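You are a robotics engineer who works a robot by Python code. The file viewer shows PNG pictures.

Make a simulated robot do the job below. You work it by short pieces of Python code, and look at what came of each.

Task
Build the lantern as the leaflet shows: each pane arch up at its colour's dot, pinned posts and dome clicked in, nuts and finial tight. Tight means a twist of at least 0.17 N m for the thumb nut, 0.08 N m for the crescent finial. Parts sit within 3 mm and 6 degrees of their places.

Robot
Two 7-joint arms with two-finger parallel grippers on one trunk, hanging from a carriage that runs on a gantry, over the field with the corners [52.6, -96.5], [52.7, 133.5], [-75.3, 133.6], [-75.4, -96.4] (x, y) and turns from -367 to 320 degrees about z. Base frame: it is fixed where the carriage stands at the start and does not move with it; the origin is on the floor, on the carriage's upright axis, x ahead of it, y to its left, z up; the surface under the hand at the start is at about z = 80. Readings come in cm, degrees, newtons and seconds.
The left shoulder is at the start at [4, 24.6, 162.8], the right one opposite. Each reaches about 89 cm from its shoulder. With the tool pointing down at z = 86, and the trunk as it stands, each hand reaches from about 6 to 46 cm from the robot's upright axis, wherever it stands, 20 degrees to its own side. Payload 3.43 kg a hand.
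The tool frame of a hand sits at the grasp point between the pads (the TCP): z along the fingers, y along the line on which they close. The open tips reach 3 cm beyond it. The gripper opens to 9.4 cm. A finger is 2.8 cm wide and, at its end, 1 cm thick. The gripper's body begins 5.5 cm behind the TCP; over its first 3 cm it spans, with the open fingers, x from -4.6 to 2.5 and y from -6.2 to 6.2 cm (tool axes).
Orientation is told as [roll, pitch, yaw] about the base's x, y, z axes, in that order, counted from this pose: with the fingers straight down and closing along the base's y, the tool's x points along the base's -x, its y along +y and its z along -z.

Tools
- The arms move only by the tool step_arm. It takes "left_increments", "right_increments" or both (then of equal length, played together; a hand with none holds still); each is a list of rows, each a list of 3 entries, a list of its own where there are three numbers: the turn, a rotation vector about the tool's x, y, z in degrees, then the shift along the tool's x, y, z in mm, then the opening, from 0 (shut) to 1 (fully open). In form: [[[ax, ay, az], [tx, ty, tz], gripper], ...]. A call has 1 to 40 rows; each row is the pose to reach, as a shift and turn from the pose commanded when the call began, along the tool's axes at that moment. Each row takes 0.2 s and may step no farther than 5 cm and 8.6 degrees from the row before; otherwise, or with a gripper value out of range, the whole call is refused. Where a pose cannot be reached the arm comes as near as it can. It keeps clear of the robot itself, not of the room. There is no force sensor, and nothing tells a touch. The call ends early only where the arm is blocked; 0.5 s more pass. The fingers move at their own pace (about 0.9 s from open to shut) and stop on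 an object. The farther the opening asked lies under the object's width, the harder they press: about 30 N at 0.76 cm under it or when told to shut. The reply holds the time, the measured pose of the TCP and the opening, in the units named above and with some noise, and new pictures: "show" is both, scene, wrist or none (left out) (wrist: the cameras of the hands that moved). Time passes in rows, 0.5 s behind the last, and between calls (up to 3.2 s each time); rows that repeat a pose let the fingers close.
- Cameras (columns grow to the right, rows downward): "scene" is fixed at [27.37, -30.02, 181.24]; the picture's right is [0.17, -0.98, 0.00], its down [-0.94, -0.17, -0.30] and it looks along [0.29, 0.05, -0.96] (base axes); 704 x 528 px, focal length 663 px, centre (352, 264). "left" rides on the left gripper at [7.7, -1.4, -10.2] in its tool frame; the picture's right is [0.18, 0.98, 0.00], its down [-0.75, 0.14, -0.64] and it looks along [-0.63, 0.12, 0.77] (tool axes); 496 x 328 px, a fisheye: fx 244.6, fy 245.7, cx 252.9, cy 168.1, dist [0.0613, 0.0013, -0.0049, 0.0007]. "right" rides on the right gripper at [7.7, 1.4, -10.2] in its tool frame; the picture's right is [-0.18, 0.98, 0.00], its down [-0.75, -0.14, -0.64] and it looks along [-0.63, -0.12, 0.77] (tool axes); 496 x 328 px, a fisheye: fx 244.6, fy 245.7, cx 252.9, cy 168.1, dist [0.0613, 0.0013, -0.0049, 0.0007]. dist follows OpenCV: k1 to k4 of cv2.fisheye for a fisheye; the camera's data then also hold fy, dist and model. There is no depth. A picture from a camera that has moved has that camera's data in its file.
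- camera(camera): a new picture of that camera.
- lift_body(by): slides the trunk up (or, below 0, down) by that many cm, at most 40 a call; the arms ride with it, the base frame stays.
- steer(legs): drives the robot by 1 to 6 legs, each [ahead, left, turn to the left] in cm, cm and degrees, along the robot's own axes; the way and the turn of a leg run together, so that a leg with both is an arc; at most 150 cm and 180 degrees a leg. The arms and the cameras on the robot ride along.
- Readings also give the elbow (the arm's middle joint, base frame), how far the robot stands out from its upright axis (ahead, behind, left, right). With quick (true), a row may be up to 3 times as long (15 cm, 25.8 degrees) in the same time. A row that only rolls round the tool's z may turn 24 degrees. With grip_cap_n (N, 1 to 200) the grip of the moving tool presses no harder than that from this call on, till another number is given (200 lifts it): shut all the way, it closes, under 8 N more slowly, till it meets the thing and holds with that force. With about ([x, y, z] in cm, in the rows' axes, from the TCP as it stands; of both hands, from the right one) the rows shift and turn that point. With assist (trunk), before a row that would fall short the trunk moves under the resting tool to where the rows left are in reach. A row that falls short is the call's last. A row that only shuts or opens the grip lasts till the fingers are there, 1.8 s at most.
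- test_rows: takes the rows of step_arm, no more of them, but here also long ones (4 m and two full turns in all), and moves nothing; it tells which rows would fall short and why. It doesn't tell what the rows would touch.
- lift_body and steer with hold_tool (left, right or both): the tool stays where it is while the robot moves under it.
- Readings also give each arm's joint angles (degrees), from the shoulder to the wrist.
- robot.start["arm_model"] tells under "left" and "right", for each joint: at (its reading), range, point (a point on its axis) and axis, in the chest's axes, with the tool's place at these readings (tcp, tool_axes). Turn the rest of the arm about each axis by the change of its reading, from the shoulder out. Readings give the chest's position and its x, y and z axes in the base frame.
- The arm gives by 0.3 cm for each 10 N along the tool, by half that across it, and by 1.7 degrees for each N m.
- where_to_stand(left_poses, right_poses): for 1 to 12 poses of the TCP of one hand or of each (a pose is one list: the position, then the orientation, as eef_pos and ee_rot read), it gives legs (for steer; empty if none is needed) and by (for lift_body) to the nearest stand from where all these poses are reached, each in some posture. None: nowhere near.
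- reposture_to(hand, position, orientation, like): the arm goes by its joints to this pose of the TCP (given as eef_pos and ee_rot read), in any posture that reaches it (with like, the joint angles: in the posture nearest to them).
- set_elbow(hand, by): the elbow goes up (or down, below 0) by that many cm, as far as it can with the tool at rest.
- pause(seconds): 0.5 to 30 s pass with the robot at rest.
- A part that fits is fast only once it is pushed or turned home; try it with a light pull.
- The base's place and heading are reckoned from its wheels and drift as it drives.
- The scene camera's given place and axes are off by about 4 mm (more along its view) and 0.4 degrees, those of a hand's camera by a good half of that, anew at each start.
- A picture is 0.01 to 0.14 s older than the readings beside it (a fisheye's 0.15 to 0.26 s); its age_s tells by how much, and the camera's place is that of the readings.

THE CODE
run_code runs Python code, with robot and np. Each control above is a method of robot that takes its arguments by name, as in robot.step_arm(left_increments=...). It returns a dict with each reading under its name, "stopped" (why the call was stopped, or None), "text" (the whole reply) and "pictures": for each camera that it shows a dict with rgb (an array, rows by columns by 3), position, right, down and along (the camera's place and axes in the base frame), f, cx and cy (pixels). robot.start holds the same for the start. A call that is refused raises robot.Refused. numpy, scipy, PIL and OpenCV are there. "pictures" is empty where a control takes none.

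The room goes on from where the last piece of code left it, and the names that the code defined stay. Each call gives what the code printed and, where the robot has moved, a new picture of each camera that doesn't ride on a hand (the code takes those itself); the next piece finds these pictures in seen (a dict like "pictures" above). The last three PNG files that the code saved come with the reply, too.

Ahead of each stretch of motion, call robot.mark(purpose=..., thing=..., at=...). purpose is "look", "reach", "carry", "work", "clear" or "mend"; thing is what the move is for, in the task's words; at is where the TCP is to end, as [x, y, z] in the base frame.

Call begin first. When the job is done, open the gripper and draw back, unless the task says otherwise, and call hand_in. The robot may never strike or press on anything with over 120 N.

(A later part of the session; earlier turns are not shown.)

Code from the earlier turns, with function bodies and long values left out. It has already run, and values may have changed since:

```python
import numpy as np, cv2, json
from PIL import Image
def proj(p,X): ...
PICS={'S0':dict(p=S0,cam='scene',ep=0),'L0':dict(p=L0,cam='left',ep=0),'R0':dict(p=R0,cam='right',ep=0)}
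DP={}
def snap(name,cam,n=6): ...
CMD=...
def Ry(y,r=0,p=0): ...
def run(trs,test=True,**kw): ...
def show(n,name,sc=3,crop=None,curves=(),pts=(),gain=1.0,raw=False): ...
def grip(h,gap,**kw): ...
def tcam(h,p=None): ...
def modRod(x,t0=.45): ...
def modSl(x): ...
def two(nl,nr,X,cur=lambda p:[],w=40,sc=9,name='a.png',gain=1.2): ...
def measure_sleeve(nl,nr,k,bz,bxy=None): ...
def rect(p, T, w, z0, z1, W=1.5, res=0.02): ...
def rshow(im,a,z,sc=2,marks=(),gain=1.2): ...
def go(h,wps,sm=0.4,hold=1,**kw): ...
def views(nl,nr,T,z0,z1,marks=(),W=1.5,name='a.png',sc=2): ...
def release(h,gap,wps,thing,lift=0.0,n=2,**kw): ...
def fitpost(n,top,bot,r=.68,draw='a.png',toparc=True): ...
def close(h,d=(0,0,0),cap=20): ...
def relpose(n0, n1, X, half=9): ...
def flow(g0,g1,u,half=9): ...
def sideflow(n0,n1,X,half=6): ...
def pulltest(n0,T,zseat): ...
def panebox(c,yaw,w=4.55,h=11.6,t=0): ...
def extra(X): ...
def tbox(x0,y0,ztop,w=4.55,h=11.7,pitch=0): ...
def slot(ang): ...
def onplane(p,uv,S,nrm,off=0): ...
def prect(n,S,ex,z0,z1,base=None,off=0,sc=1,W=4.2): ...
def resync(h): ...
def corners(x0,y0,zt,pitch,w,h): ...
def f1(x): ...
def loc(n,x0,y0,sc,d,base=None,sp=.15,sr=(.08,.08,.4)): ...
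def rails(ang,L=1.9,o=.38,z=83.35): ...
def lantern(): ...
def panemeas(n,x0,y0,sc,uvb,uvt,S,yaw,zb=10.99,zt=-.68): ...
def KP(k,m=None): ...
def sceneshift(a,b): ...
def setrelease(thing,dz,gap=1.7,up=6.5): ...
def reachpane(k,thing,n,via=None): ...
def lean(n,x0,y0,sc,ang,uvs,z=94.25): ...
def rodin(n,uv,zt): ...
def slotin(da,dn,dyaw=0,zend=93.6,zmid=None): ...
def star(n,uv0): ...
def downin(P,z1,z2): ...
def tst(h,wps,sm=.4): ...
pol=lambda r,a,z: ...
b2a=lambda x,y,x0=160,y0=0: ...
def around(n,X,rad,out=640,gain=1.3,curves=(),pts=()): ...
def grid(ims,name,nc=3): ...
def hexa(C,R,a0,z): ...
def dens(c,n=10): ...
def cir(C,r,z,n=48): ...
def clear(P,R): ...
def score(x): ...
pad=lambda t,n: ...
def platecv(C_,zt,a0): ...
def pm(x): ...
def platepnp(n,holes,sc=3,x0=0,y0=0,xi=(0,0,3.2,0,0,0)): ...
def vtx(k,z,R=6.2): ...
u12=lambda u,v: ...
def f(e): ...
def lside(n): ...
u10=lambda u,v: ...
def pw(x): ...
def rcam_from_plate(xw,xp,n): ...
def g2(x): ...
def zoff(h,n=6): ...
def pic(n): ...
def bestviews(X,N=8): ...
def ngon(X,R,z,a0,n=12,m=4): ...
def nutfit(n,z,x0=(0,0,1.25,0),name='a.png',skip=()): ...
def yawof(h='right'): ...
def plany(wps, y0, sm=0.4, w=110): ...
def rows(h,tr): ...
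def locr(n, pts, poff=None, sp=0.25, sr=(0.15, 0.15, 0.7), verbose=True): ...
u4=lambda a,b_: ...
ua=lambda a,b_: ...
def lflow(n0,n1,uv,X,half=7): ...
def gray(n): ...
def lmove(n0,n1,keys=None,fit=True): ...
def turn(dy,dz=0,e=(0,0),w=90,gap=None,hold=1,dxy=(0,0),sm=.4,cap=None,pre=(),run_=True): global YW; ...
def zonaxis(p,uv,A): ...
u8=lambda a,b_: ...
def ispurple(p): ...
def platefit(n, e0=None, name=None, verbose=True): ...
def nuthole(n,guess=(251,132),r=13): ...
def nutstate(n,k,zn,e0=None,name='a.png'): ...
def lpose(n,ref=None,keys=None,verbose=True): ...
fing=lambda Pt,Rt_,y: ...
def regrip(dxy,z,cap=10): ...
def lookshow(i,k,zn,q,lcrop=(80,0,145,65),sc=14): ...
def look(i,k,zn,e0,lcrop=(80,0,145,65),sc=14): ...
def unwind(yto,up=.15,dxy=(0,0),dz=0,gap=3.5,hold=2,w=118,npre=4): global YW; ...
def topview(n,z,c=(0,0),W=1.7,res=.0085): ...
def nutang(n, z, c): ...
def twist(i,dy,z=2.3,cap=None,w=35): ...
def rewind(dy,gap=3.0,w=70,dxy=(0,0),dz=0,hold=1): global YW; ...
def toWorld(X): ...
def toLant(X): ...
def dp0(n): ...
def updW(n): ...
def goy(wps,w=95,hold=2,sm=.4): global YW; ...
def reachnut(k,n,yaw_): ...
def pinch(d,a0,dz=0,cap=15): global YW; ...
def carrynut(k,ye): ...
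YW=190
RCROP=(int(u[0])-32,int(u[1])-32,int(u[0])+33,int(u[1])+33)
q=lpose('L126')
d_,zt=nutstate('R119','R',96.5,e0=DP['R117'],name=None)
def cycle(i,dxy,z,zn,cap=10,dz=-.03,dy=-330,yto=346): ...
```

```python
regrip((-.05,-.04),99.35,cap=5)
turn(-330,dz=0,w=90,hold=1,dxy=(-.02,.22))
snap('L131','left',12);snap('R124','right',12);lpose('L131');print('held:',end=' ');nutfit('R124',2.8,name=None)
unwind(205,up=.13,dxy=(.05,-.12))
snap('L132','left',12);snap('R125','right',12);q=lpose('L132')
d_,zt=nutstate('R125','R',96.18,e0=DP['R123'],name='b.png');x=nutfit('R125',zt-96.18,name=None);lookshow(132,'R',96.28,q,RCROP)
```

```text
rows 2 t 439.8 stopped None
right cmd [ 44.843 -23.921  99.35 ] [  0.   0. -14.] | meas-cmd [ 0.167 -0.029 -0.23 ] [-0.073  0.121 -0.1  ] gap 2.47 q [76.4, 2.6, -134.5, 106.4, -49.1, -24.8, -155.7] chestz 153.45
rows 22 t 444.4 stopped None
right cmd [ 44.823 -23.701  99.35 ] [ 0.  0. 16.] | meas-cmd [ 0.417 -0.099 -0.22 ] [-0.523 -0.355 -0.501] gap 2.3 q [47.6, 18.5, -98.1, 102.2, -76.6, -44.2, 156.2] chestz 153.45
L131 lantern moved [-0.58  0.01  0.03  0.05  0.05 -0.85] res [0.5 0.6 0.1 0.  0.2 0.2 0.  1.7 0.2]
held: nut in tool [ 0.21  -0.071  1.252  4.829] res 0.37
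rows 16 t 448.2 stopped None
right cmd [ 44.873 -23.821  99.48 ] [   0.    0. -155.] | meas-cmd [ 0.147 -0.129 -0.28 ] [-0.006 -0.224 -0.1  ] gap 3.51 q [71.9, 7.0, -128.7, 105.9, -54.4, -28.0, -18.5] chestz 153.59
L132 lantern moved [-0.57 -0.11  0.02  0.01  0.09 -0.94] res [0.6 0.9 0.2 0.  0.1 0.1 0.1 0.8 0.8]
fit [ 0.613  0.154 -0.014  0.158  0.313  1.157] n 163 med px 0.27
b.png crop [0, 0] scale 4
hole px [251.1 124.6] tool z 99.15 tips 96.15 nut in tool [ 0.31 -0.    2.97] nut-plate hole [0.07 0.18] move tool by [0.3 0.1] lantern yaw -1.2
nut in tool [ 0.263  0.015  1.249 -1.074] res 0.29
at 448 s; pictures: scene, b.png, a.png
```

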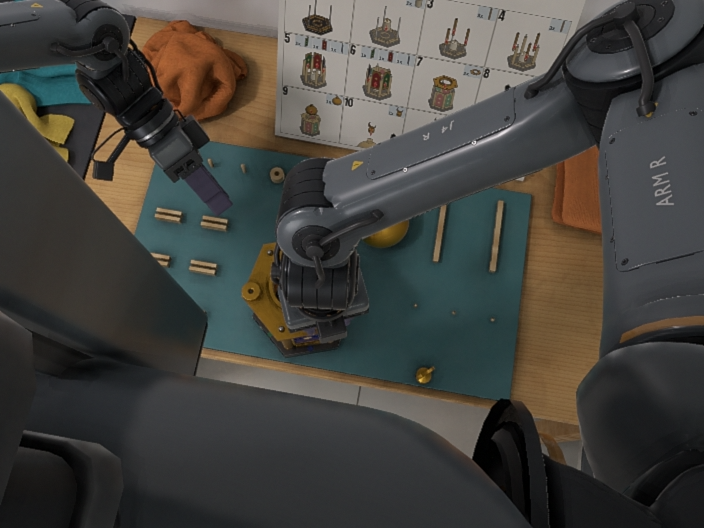

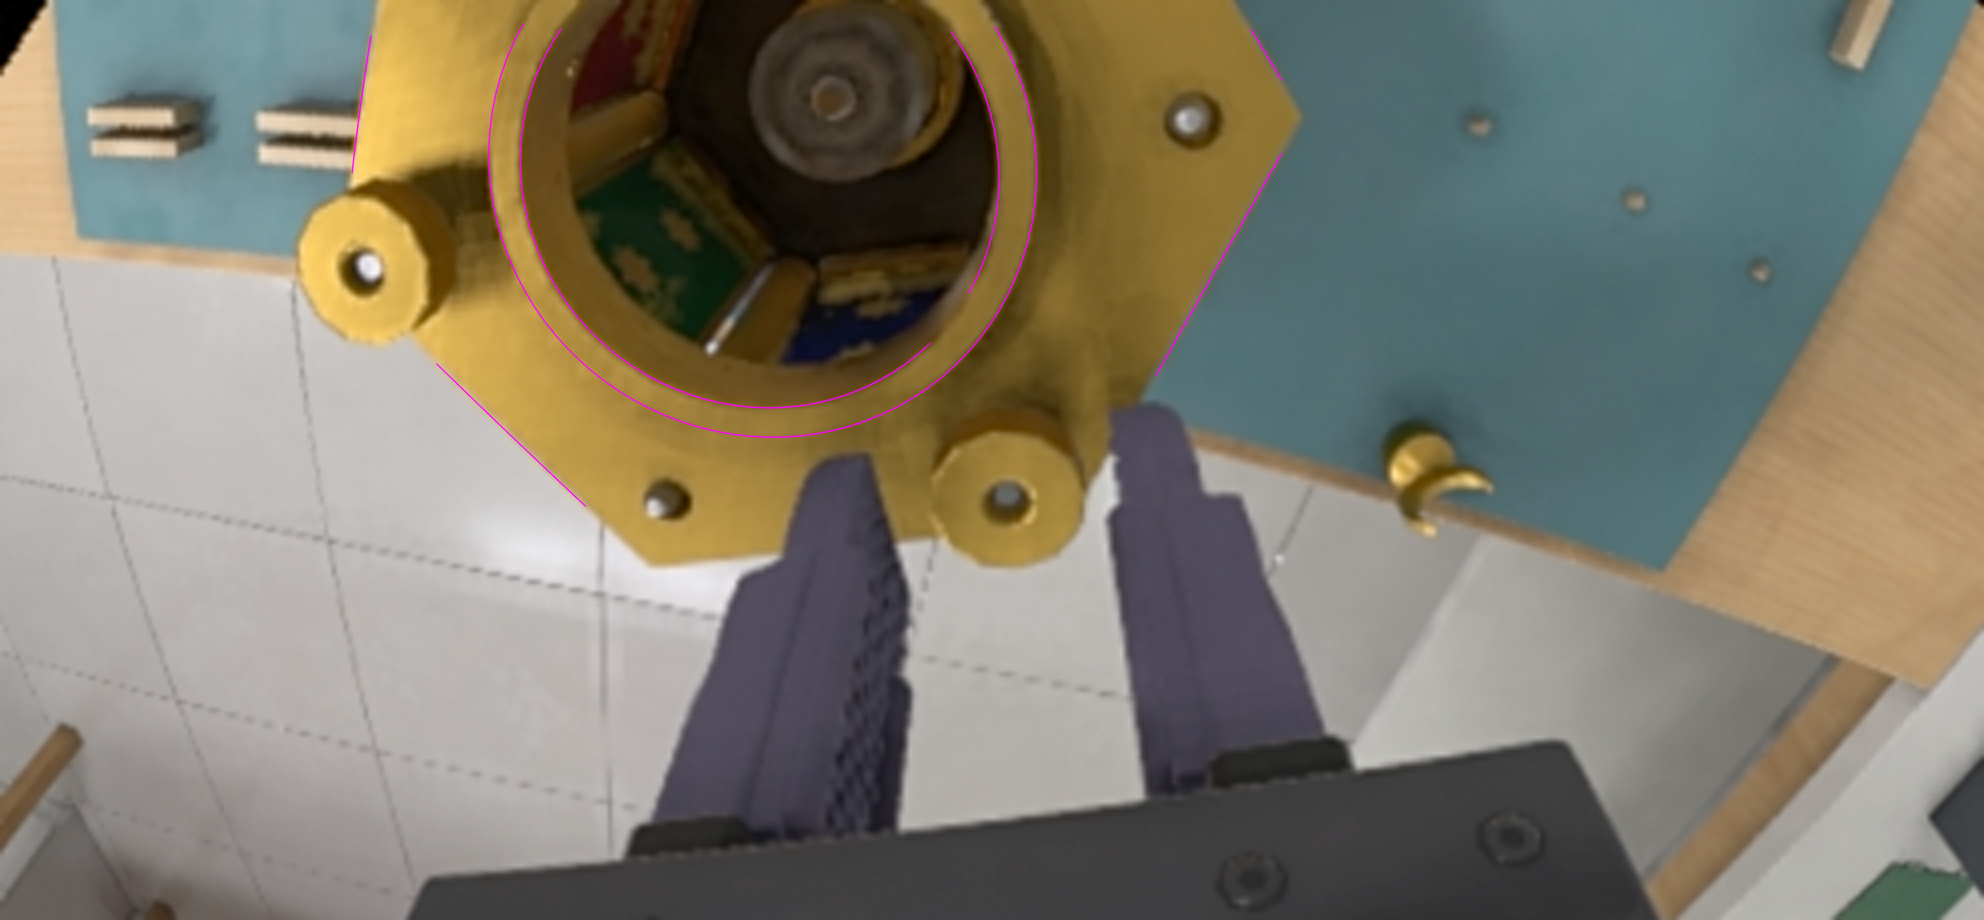

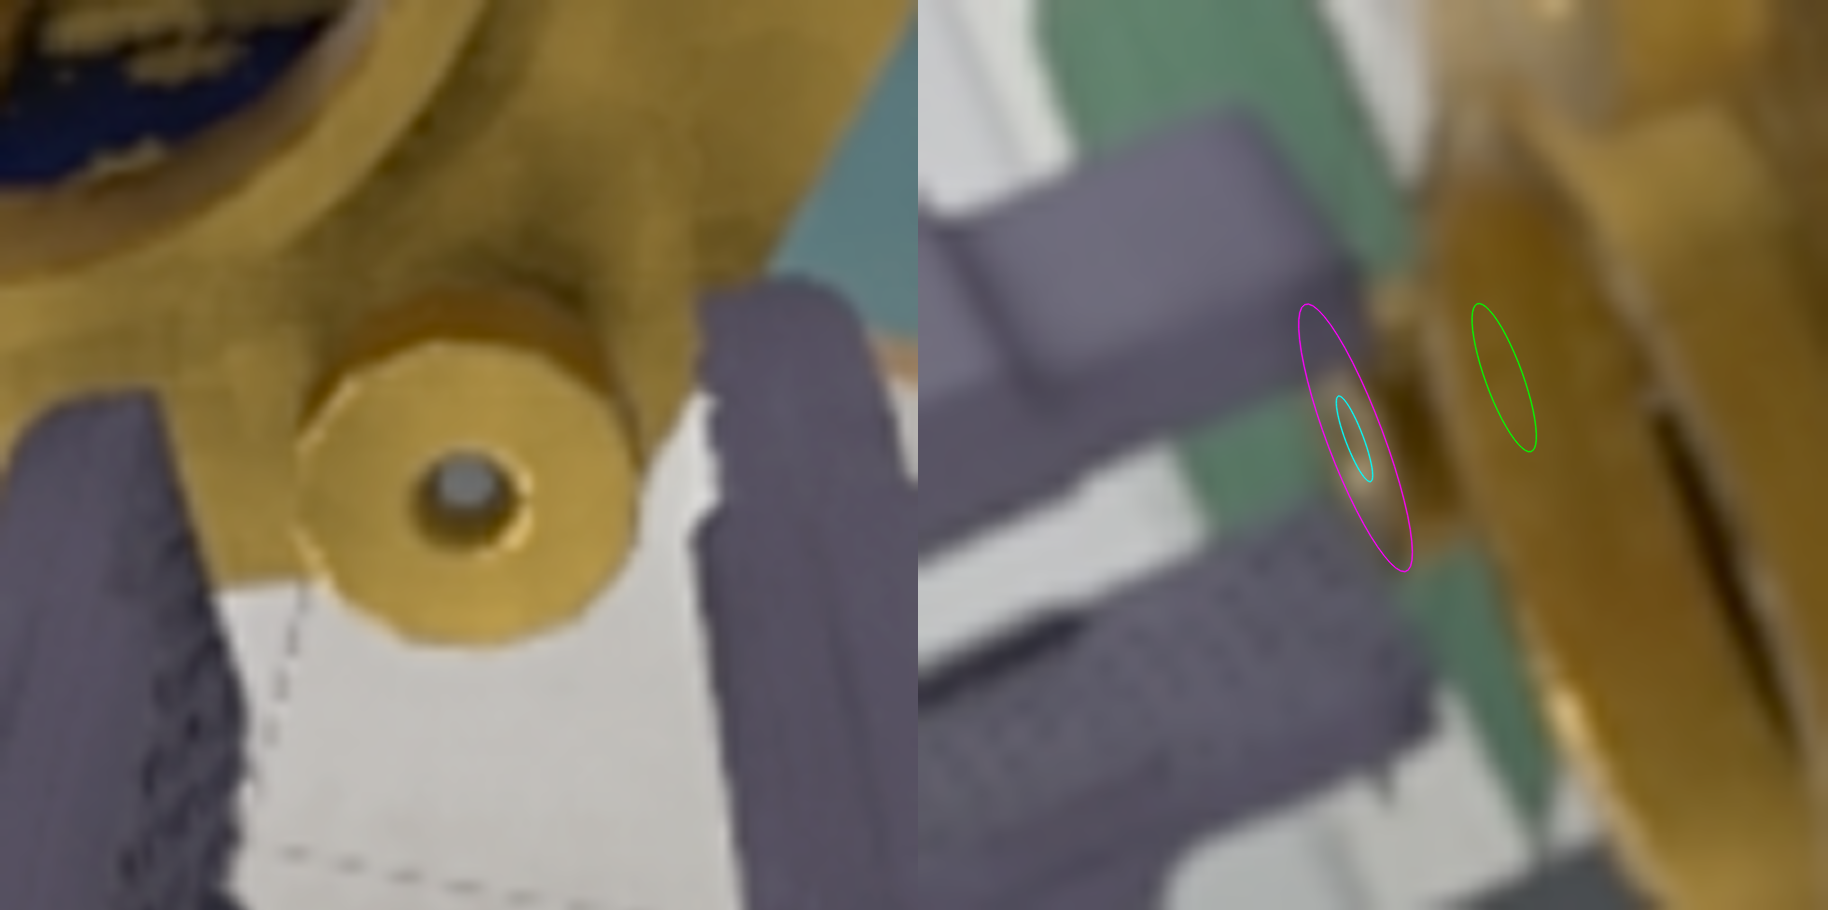

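```python
regrip((.22,.08),99.33,cap=5)
turn(-178,dz=0,w=80,hold=2,dxy=(-.18,.08))
snap('L133','left',12);snap('R126','right',12);q=lpose('L133')
x=nutfit('R126',2.9,name='b.png');print(nutang('R126',2.9,x));lookshow(133,'R',96.24,q,RCROP)
```

```text
rows 2 t 449.9 stopped None
right cmd [ 45.093 -23.741  99.33 ] [   0.    0. -155.] | meas-cmd [ 0.347 -0.049 -0.28 ] [-0.278 -0.35  -0.001] gap 2.42 q [71.7, 6.5, -128.7, 105.1, -54.6, -27.8, -18.6] chestz 153.59
rows 16 t 453.2 stopped None
right cmd [ 44.913 -23.661  99.33 ] [ 0.  0. 27.] | meas-cmd [ 0.457 -0.169 -0.25 ] [-0.313 -0.046 -0.3  ] gap 2.32 q [49.6, 18.1, -100.6, 102.3, -74.8, -42.4, 145.5] chestz 153.56
L133 lantern moved [-0.6  -0.01  0.05  0.06  0.07 -1.24] res [0.3 0.7 0.2 0.  0.3 0.1 0.  2.2 0.1]
nut in tool [  0.225  -0.074   1.268 -12.206] res 0.32
b.png crop [180, 60] scale 10
(np.float64(-1.6465927273167054), np.float64(0.025494826906874355), np.float64(0.04032547898676203))
at 453 s; pictures: scene, b.png, a.png
```

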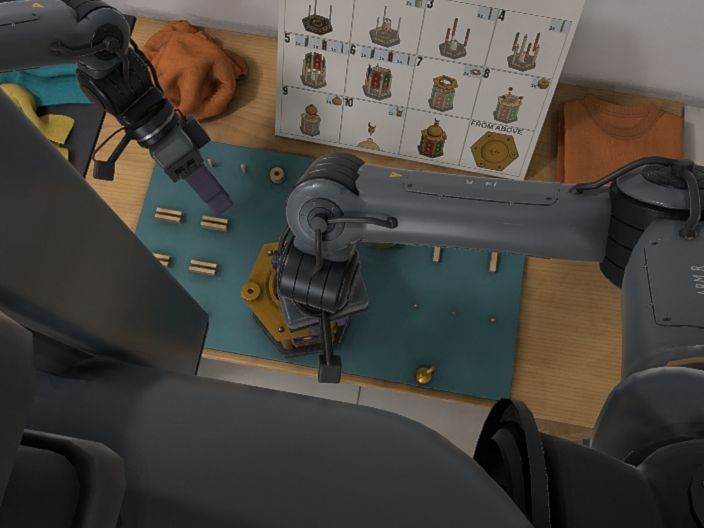

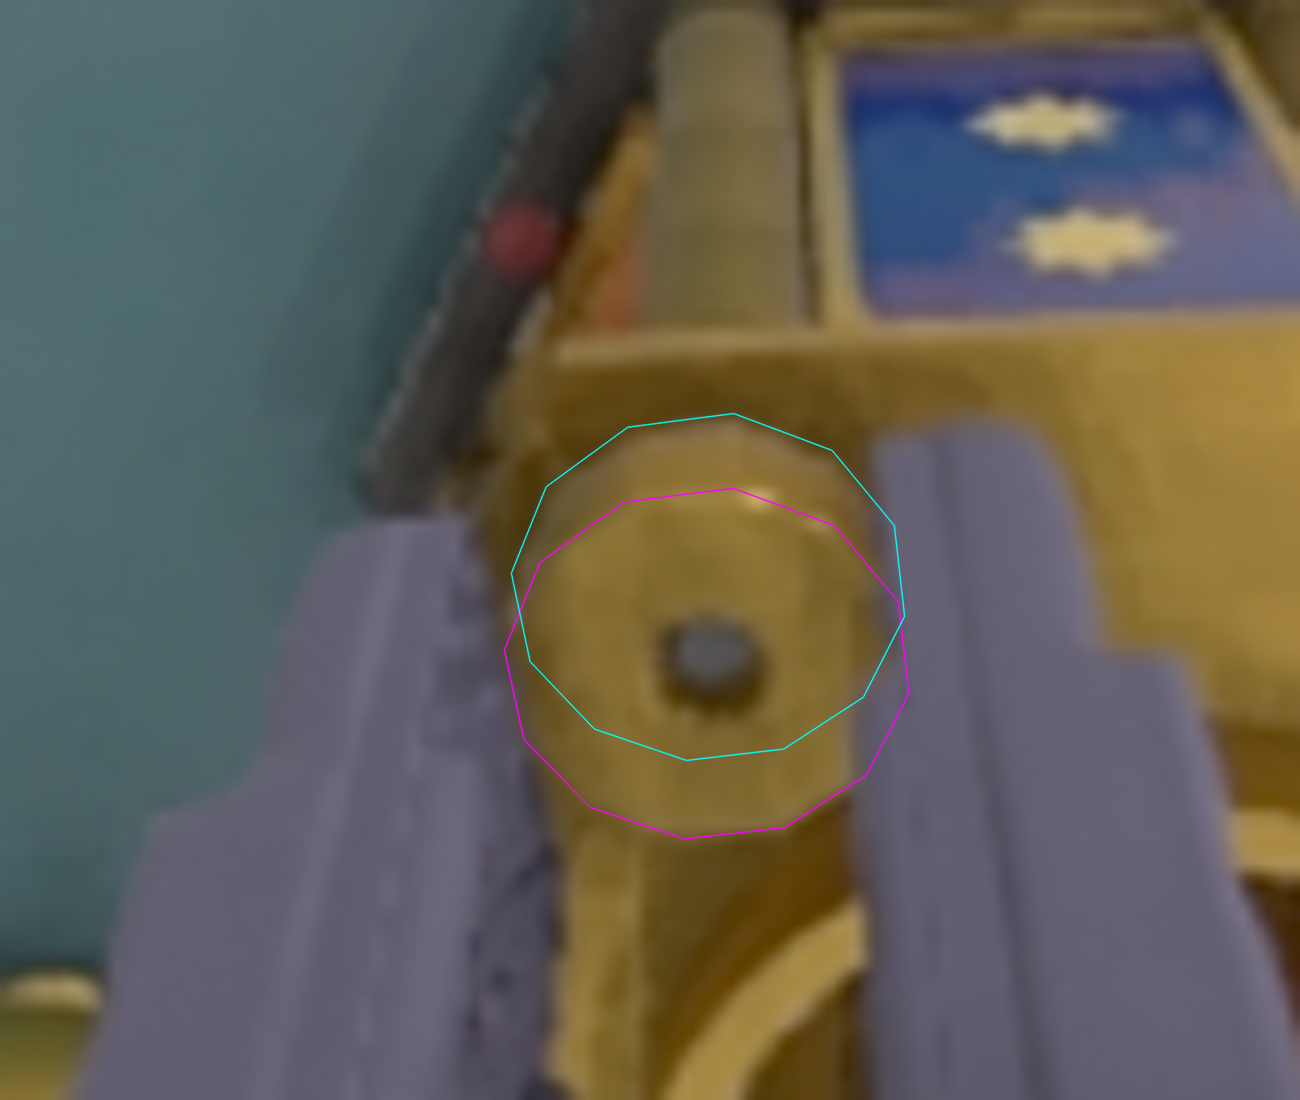

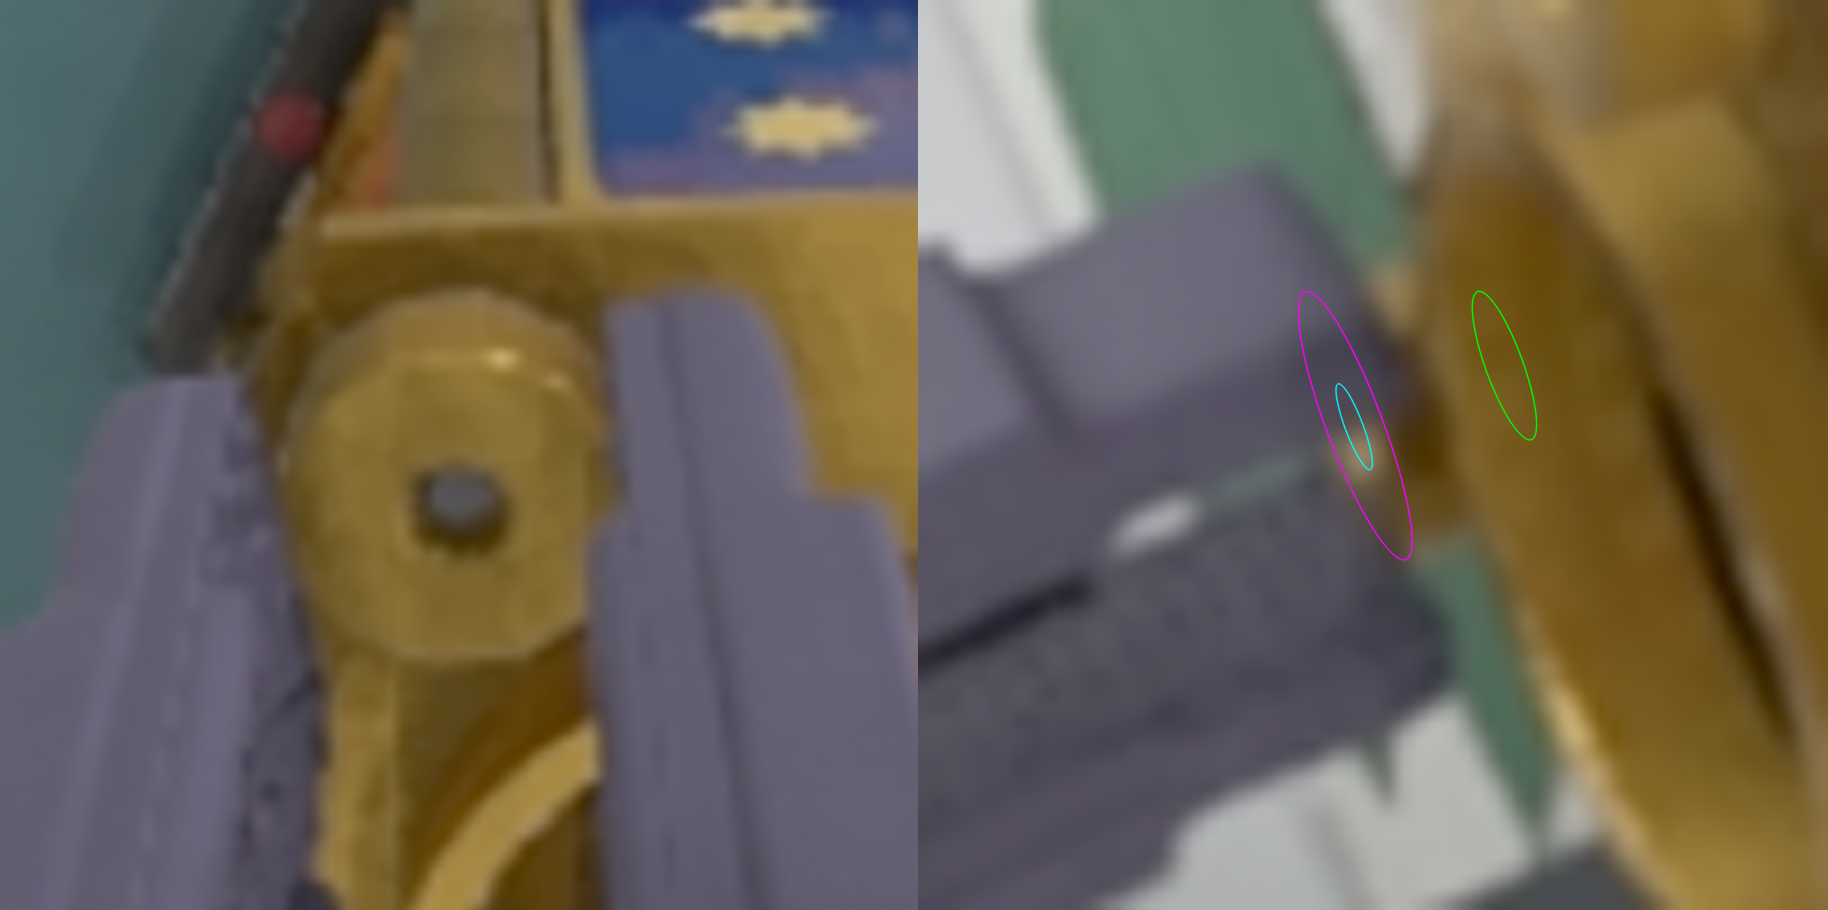

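```python
P,R,g=CMD['right']
pre=[(P,R,2.95)]*4;old=CMD['right'];CMD['right']=list(pre[-1])
tr=plany([((P[0]-.02,P[1]-.15,P[2]),48,2.95,3),((P[0]-.02,P[1]-.16,98.8),73,2.95,3)],YW,w=70);CMD['right']=old
run({'right':pre+tr+[tr[-1]]*2},quick=True);YW=73
snap('L134','left',12);snap('R127','right',12);q=lpose('L134')
x=nutfit('R127',2.35,name='b.png');a0,amp,sd=nutang('R127',2.35,x);print('nut room angle %.1f / %.1f'%((YW-x[3])%30,(YW-a0)%30),amp,sd)
```

```text
rows 12 t 456.4 stopped None
right cmd [ 44.893 -23.821  98.8  ] [ 0.  0. 73.] | meas-cmd [ 0.157  0.041 -0.25 ] [-0.029 -0.096 -0.   ] gap 2.91 q [55.6, 16.5, -108.9, 102.7, -68.3, -38.5, 101.5] chestz 153.39
L134 lantern moved [-0.55 -0.06  0.06  0.06  0.04 -1.19] res [0.4 0.8 0.1 0.1 0.2 0.1 0.1 0.5 0.8]
nut in tool [ 0.059 -0.077  1.253  4.828] res 0.24
b.png crop [180, 60] scale 10
nut room angle 8.2 / 4.6 0.017786446015496348 0.028889992318012002
at 456 s; pictures: scene, b.png
```

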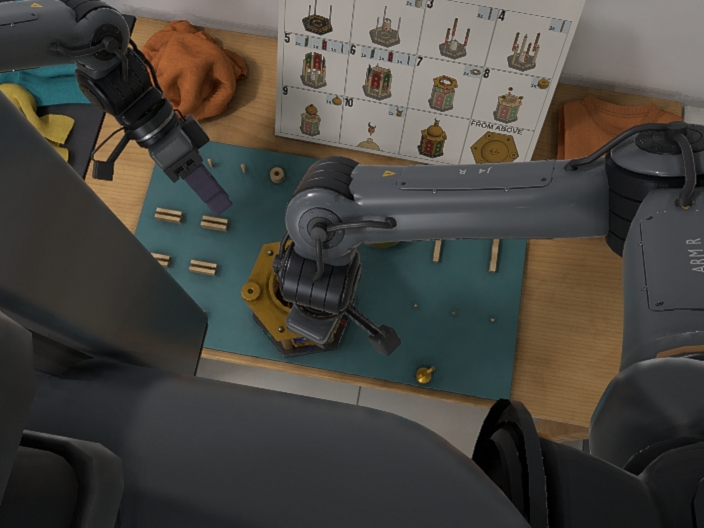

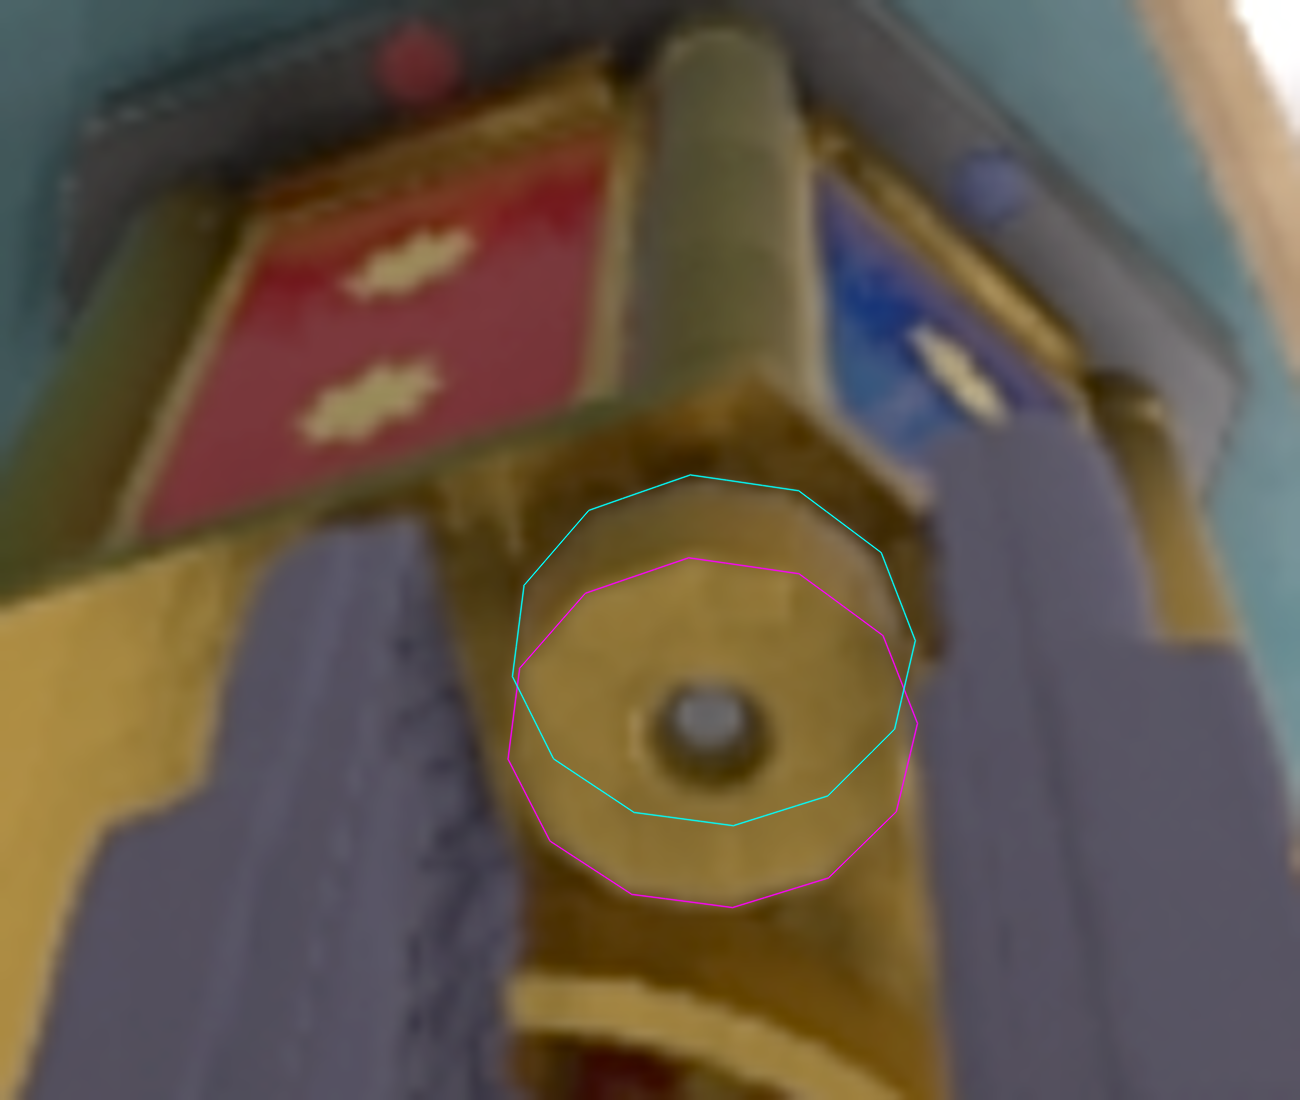

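```python
regrip((0,-.02),98.8,cap=20)
x=twist(135,-30,z=2.35)
show(tcam('right',PICS['R128']['p']),'a.png',9,(205,85,295,170),[ngon(x,x[2],2.35,x[3])],gain=1.4);
```

```text
rows 2 t 457.5 stopped None
right cmd [ 44.893 -23.841  98.8  ] [ 0.  0. 73.] | meas-cmd [ 0.157  0.061 -0.25 ] [-0.029 -0.096 -0.   ] gap 2.28 q [55.6, 16.5, -108.9, 102.7, -68.3, -38.4, 101.5] chestz 153.39
rows 9 t 459.4 stopped None
right cmd [ 44.893 -23.841  98.8  ] [ 0.  0. 43.] | meas-cmd [ 0.167  0.061 -0.26 ] [0.  0.  0.1] gap 2.28 q [51.5, 17.9, -103.8, 102.1, -71.5, -41.1, 129.0] chestz 153.41
L135 lantern moved [-0.55 -0.07  0.07  0.05  0.05 -1.22] res [0.1 0.6 0.2 0.1 0.2 0.1 0.  0.5 0.5]
nut in tool [ 0.162 -0.065  1.259  8.457] res 0.31
nut room angle 4.5 / 10.1 (amp 0.052 sd 0.068)
a.png crop [205, 85] scale 9
at 459 s; pictures: scene, a.png
```

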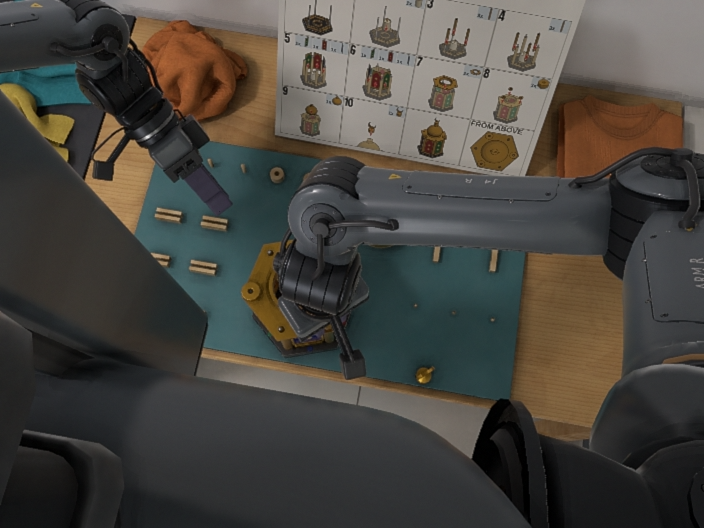

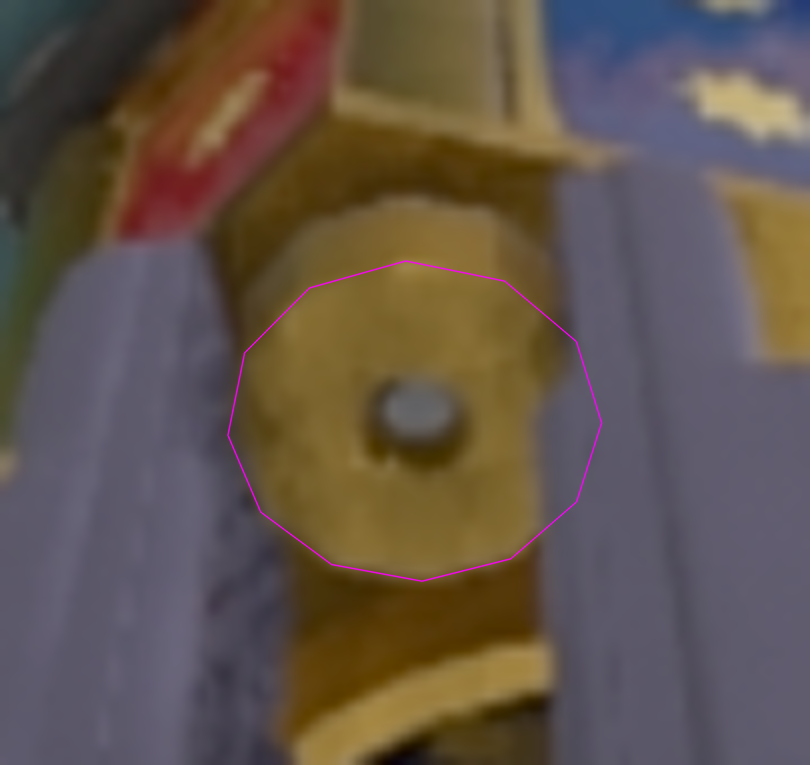

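```python
x=twist(136,-23,z=2.35)
show(tcam('right',PICS['R129']['p']),'a.png',9,(205,85,295,170),[ngon(x,x[2],2.35,x[3])],gain=1.4);
```

```text
rows 8 t 461.1 stopped None
right cmd [ 44.893 -23.841  98.8  ] [ 0.  0. 20.] | meas-cmd [ 0.127  0.051 -0.24 ] [-0.119 -0.256  0.1  ] gap 2.3 q [47.8, 18.7, -99.2, 101.7, -74.6, -43.8, 150.3] chestz 153.4
L136 lantern moved [-0.56 -0.11  0.04  0.05  0.04 -1.27] res [0.5 0.6 0.1 0.1 0.2 0.2 0.1 0.2 0.6]
nut in tool [ 0.148 -0.041  1.285 -5.915] res 0.35
nut room angle 25.9 / 17.2 (amp 0.047 sd 0.076)
a.png crop [205, 85] scale 9
at 461 s; pictures: scene, a.png
```

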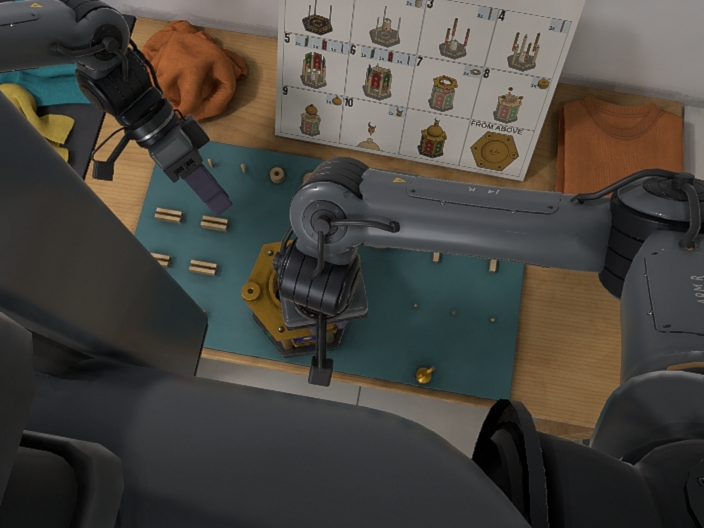

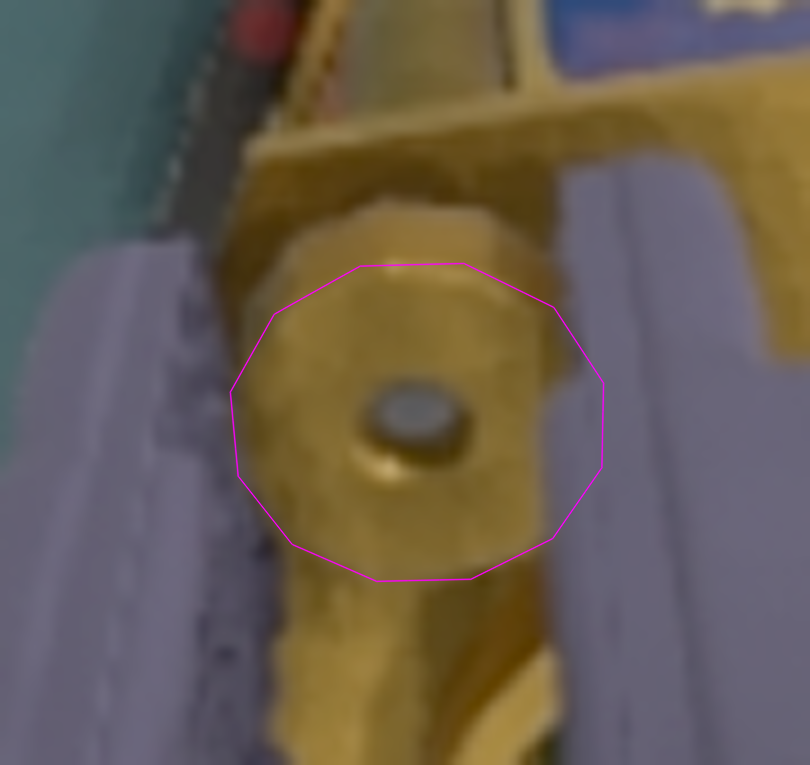

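```python
rewind(50,gap=2.95,dxy=(-.06,-.06),hold=2)
snap('R130','right',12);x=nutfit('R130',2.35,name=None);a0,amp,sd=nutang('R130',2.35,x);print('nut room angle %.1f / %.1f'%((YW-x[3])%30,(YW-a0)%30),amp,sd)
d=Ry(YW)@[x[0],x[1]+.045,0];print(d)
regrip(np.clip(d[:2]*.7,-.15,.15),98.8,cap=20)
x=twist(138,-25,z=2.35)
a=[show(tcam('right',PICS[n]['p']),None,9,(205,85,295,170),gain=1.4) for n in('R130','R131')];Image.fromarray(np.hstack(a)).save('a.png')
```

```text
rows 12 t 464.3 stopped None
right cmd [ 44.833 -23.901  98.8  ] [ 0.  0. 70.] | meas-cmd [ 0.277  0.041 -0.19 ] [-0.069 -0.188 -0.3  ] gap 2.93 q [54.8, 16.7, -108.0, 102.7, -69.1, -39.2, 104.4] chestz 153.4
nut in tool [ 0.13  -0.106  1.254 -7.667] res 0.19
nut room angle 17.7 / 23.7 0.007650624724571388 0.03199107986622906
[ 0.012 -0.143  0.   ]
rows 2 t 465.4 stopped None
right cmd [ 44.842 -24.001  98.8  ] [ 0.  0. 70.] | meas-cmd [ 0.088  0.101 -0.21 ] [-0.069 -0.188 -0.3  ] gap 2.27 q [54.7, 16.9, -108.0, 102.7, -68.8, -39.3, 104.2] chestz 153.4
rows 8 t 467.1 stopped None
right cmd [ 44.842 -24.001  98.8  ] [ 0.  0. 45.] | meas-cmd [ 0.058  0.151 -0.17 ] [-0.071 -0.071  0.1  ] gap 2.39 q [51.4, 18.0, -103.7, 102.2, -71.6, -41.2, 127.0] chestz 153.41
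L138 lantern moved [-0.55 -0.09  0.05  0.06  0.04 -1.31] res [0.6 0.8 0.2 0.  0.2 0.1 0.  0.5 0.6]
nut in tool [ 0.028 -0.045  1.278 -0.715] res 0.23
nut room angle 15.7 / 14.6 (amp 0.038 sd 0.028)
at 467 s; pictures: scene, a.png
```

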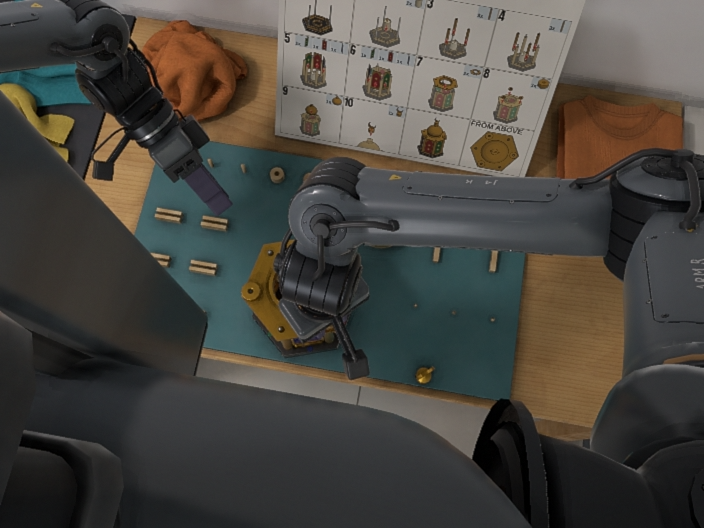

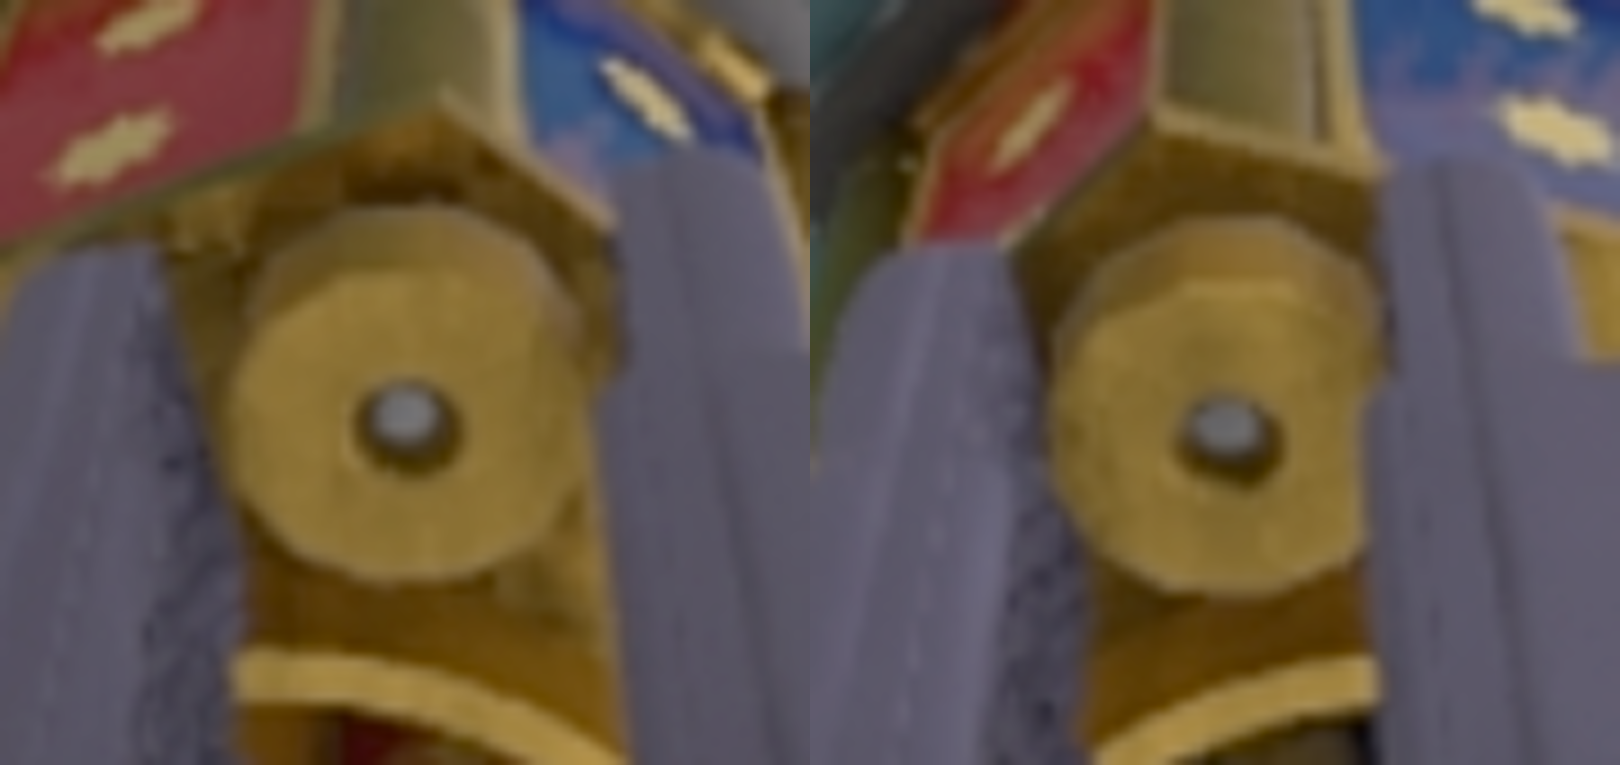

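```python
P,R,g=CMD['right'];robot.mark(purpose='clear',thing='thumb nut',at=[P[0],P[1],102.])
grip('right',2.95);snap('R132','right',12)
print(PICS['R131']['read'].keys() if isinstance(PICS['R131']['read'],dict) else None)
g0,g1=gray('R131'),gray('R132')
im=PICS['R131']['p']['rgb'];m=ispurple(PICS['R131']['p'])
pts=cv2.goodFeaturesToTrack(g0.astype(np.float32),80,.02,10,mask=((m==0)*255).astype(np.uint8))[:,0]
pts=pts[(pts[:,1]<185)&(pts[:,1]>10)&(pts[:,0]>25)&(pts[:,0]<480)]
fl=np.array([flow(g0,g1,u_.astype(float),6) for u_ in pts])
for u_,f_ in zip(pts,fl): print(u_,f_.round(2),end='; ')
show('R131','a.png',3)
```

```text
rows 1 t 467.9 stopped None
right cmd [ 44.842 -24.001  98.8  ] [ 0.  0. 45.] | meas-cmd [ 0.068  0.141 -0.18 ] [-0.071 -0.071  0.1  ] gap 2.88 q [51.3, 18.0, -103.7, 102.2, -71.6, -41.2, 127.0] chestz 153.41
dict_keys(['stopped', 'text', 'time_s', 'left_eef_pos', 'left_ee_rot', 'left_finger_gap', 'left_joint angles', 'left_elbow', 'right_eef_pos', 'right_ee_rot', 'right_finger_gap', 'right_joint angles', 'right_elbow', "right joints allow a turn about the tool's z of", 'trunk travel left (down, up)', 'robot x, y, heading', 'stands out', 'chest position', 'chest axes', 'cmd'])
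[338. 144.] [ 0.17 -0.04]; [390. 176.] [ 0.24 -0.12]; [329.  59.] [ 0.12 -0.11]; [157. 142.] [-0.04  0.07]; [382. 160.] [ 0.09 -0.09]; [368. 149.] [ 0.16 -0.16]; [47. 80.] [0.12 0.35]; [404. 130.] [ 0.25 -0.01]; [170. 151.] [0.4  0.56]; [401. 184.] [ 0.24 -0.22]; [ 89. 165.] [0.09 0.26]; [100. 109.] [0.12 0.21]; [ 32. 149.] [0.2  0.31]; [54. 26.] [0.23 0.28]; [ 63. 173.] [0.22 0.29]; [ 46. 163.] [0.1  0.29]; [ 44. 141.] [0.36 0.36]; [431.  69.] [ 0.06 -0.21]; [ 29. 174.] [0.24 0.29]; [134.  65.] [0.22 0.03]; [91. 44.] [0.11 0.31]; [461. 120.] [ 0.2  -0.26]; [244.  71.] [-0.03 -0.03]; [226. 102.] [0.03 0.15]; [391. 166.] [ 0.19 -0.11]; [255. 131.] [ 0.06 -0.05]; [426. 152.] [ 0.19 -0.17]; [149. 181.] [0.15 0.15]; [308.  80.] [ 0.1  -0.02]; [298.  78.] [ 0.02 -0.23]; [216. 103.] [0.17 0.22]; [262. 101.] [0.12 0.03]; [ 76. 172.] [0.37 0.34]; [174. 167.] [ 0.14 -0.22]; [244.  98.] [0.07 0.08]; [352. 129.] [0.23 0.04]; [ 43. 183.] [0.19 0.28]; [260.  67.] [0.04 0.08]; [317. 115.] [-0.26 -0.35]; a.png crop [0, 0] scale 3
at 468 s; pictures: scene, a.png
```

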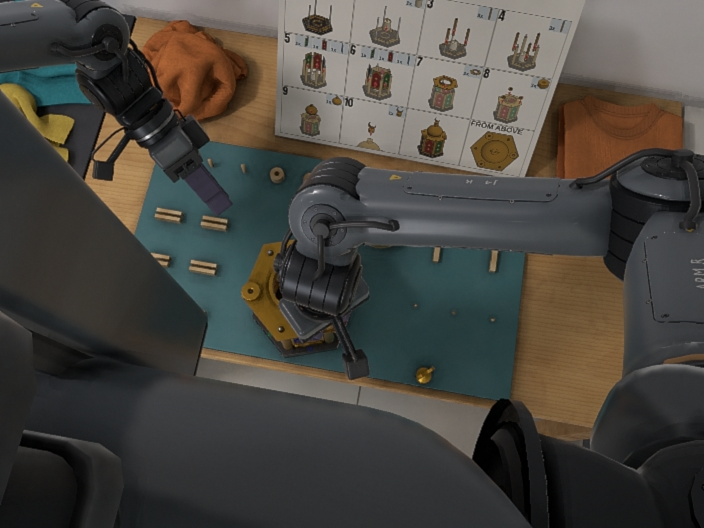

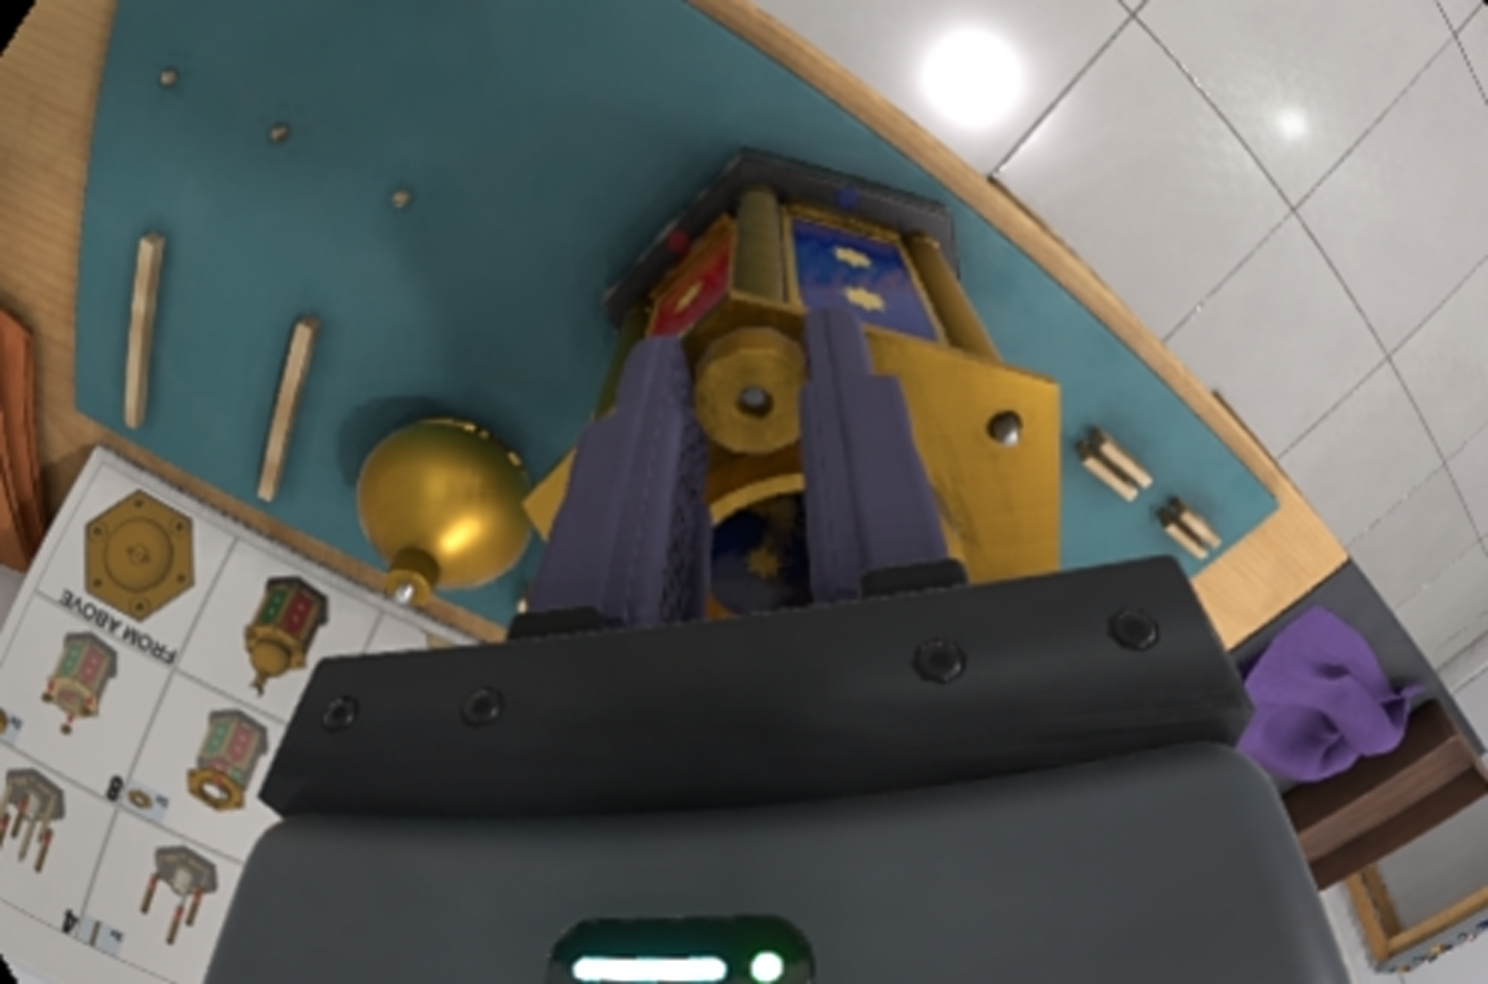

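```python
Dm=np.array([64.57,-28.54,85.])
ims=[]
for n in('R2','L55','L9','R61','R131','R98'):
    q=pic(n);u=proj(q,Dm)[0];d=np.linalg.norm(q['position']-Dm);r=int(244*6.3/d);c=[int(u[0])-r,int(u[1])-r,int(u[0])+r,int(u[1])+r]
    im=show(q,None,600/(2*r),c,gain=1.3);o=np.zeros((600,600,3),np.uint8);o[:min(600,im.shape[0]),:min(600,im.shape[1])]=im[:600,:600];ims.append(o);print(n,c,round(d,1),q['position'].round(1))
Image.fromarray(np.vstack([np.hstack(ims[:3]),np.hstack(ims[3:])])).save('a.png')
```

```text
R2 [378, 36, 460, 118] 37.0 [ 52.4 -48.9 113.5]
L55 [323, 36, 451, 164] 23.8 [ 57.9 -15.1 103.5]
L9 [89, 107, 207, 225] 25.6 [ 48.  -21.2 103.1]
R61 [365, 113, 513, 261] 20.6 [ 58.8 -45.1  95.7]
R131 [102, 132, 188, 218] 35.3 [ 38.6 -28.3 108.9]
R98 [106, 71, 208, 173] 29.9 [ 48.5 -22.  109.4]
at 468 s; pictures: a.png
```

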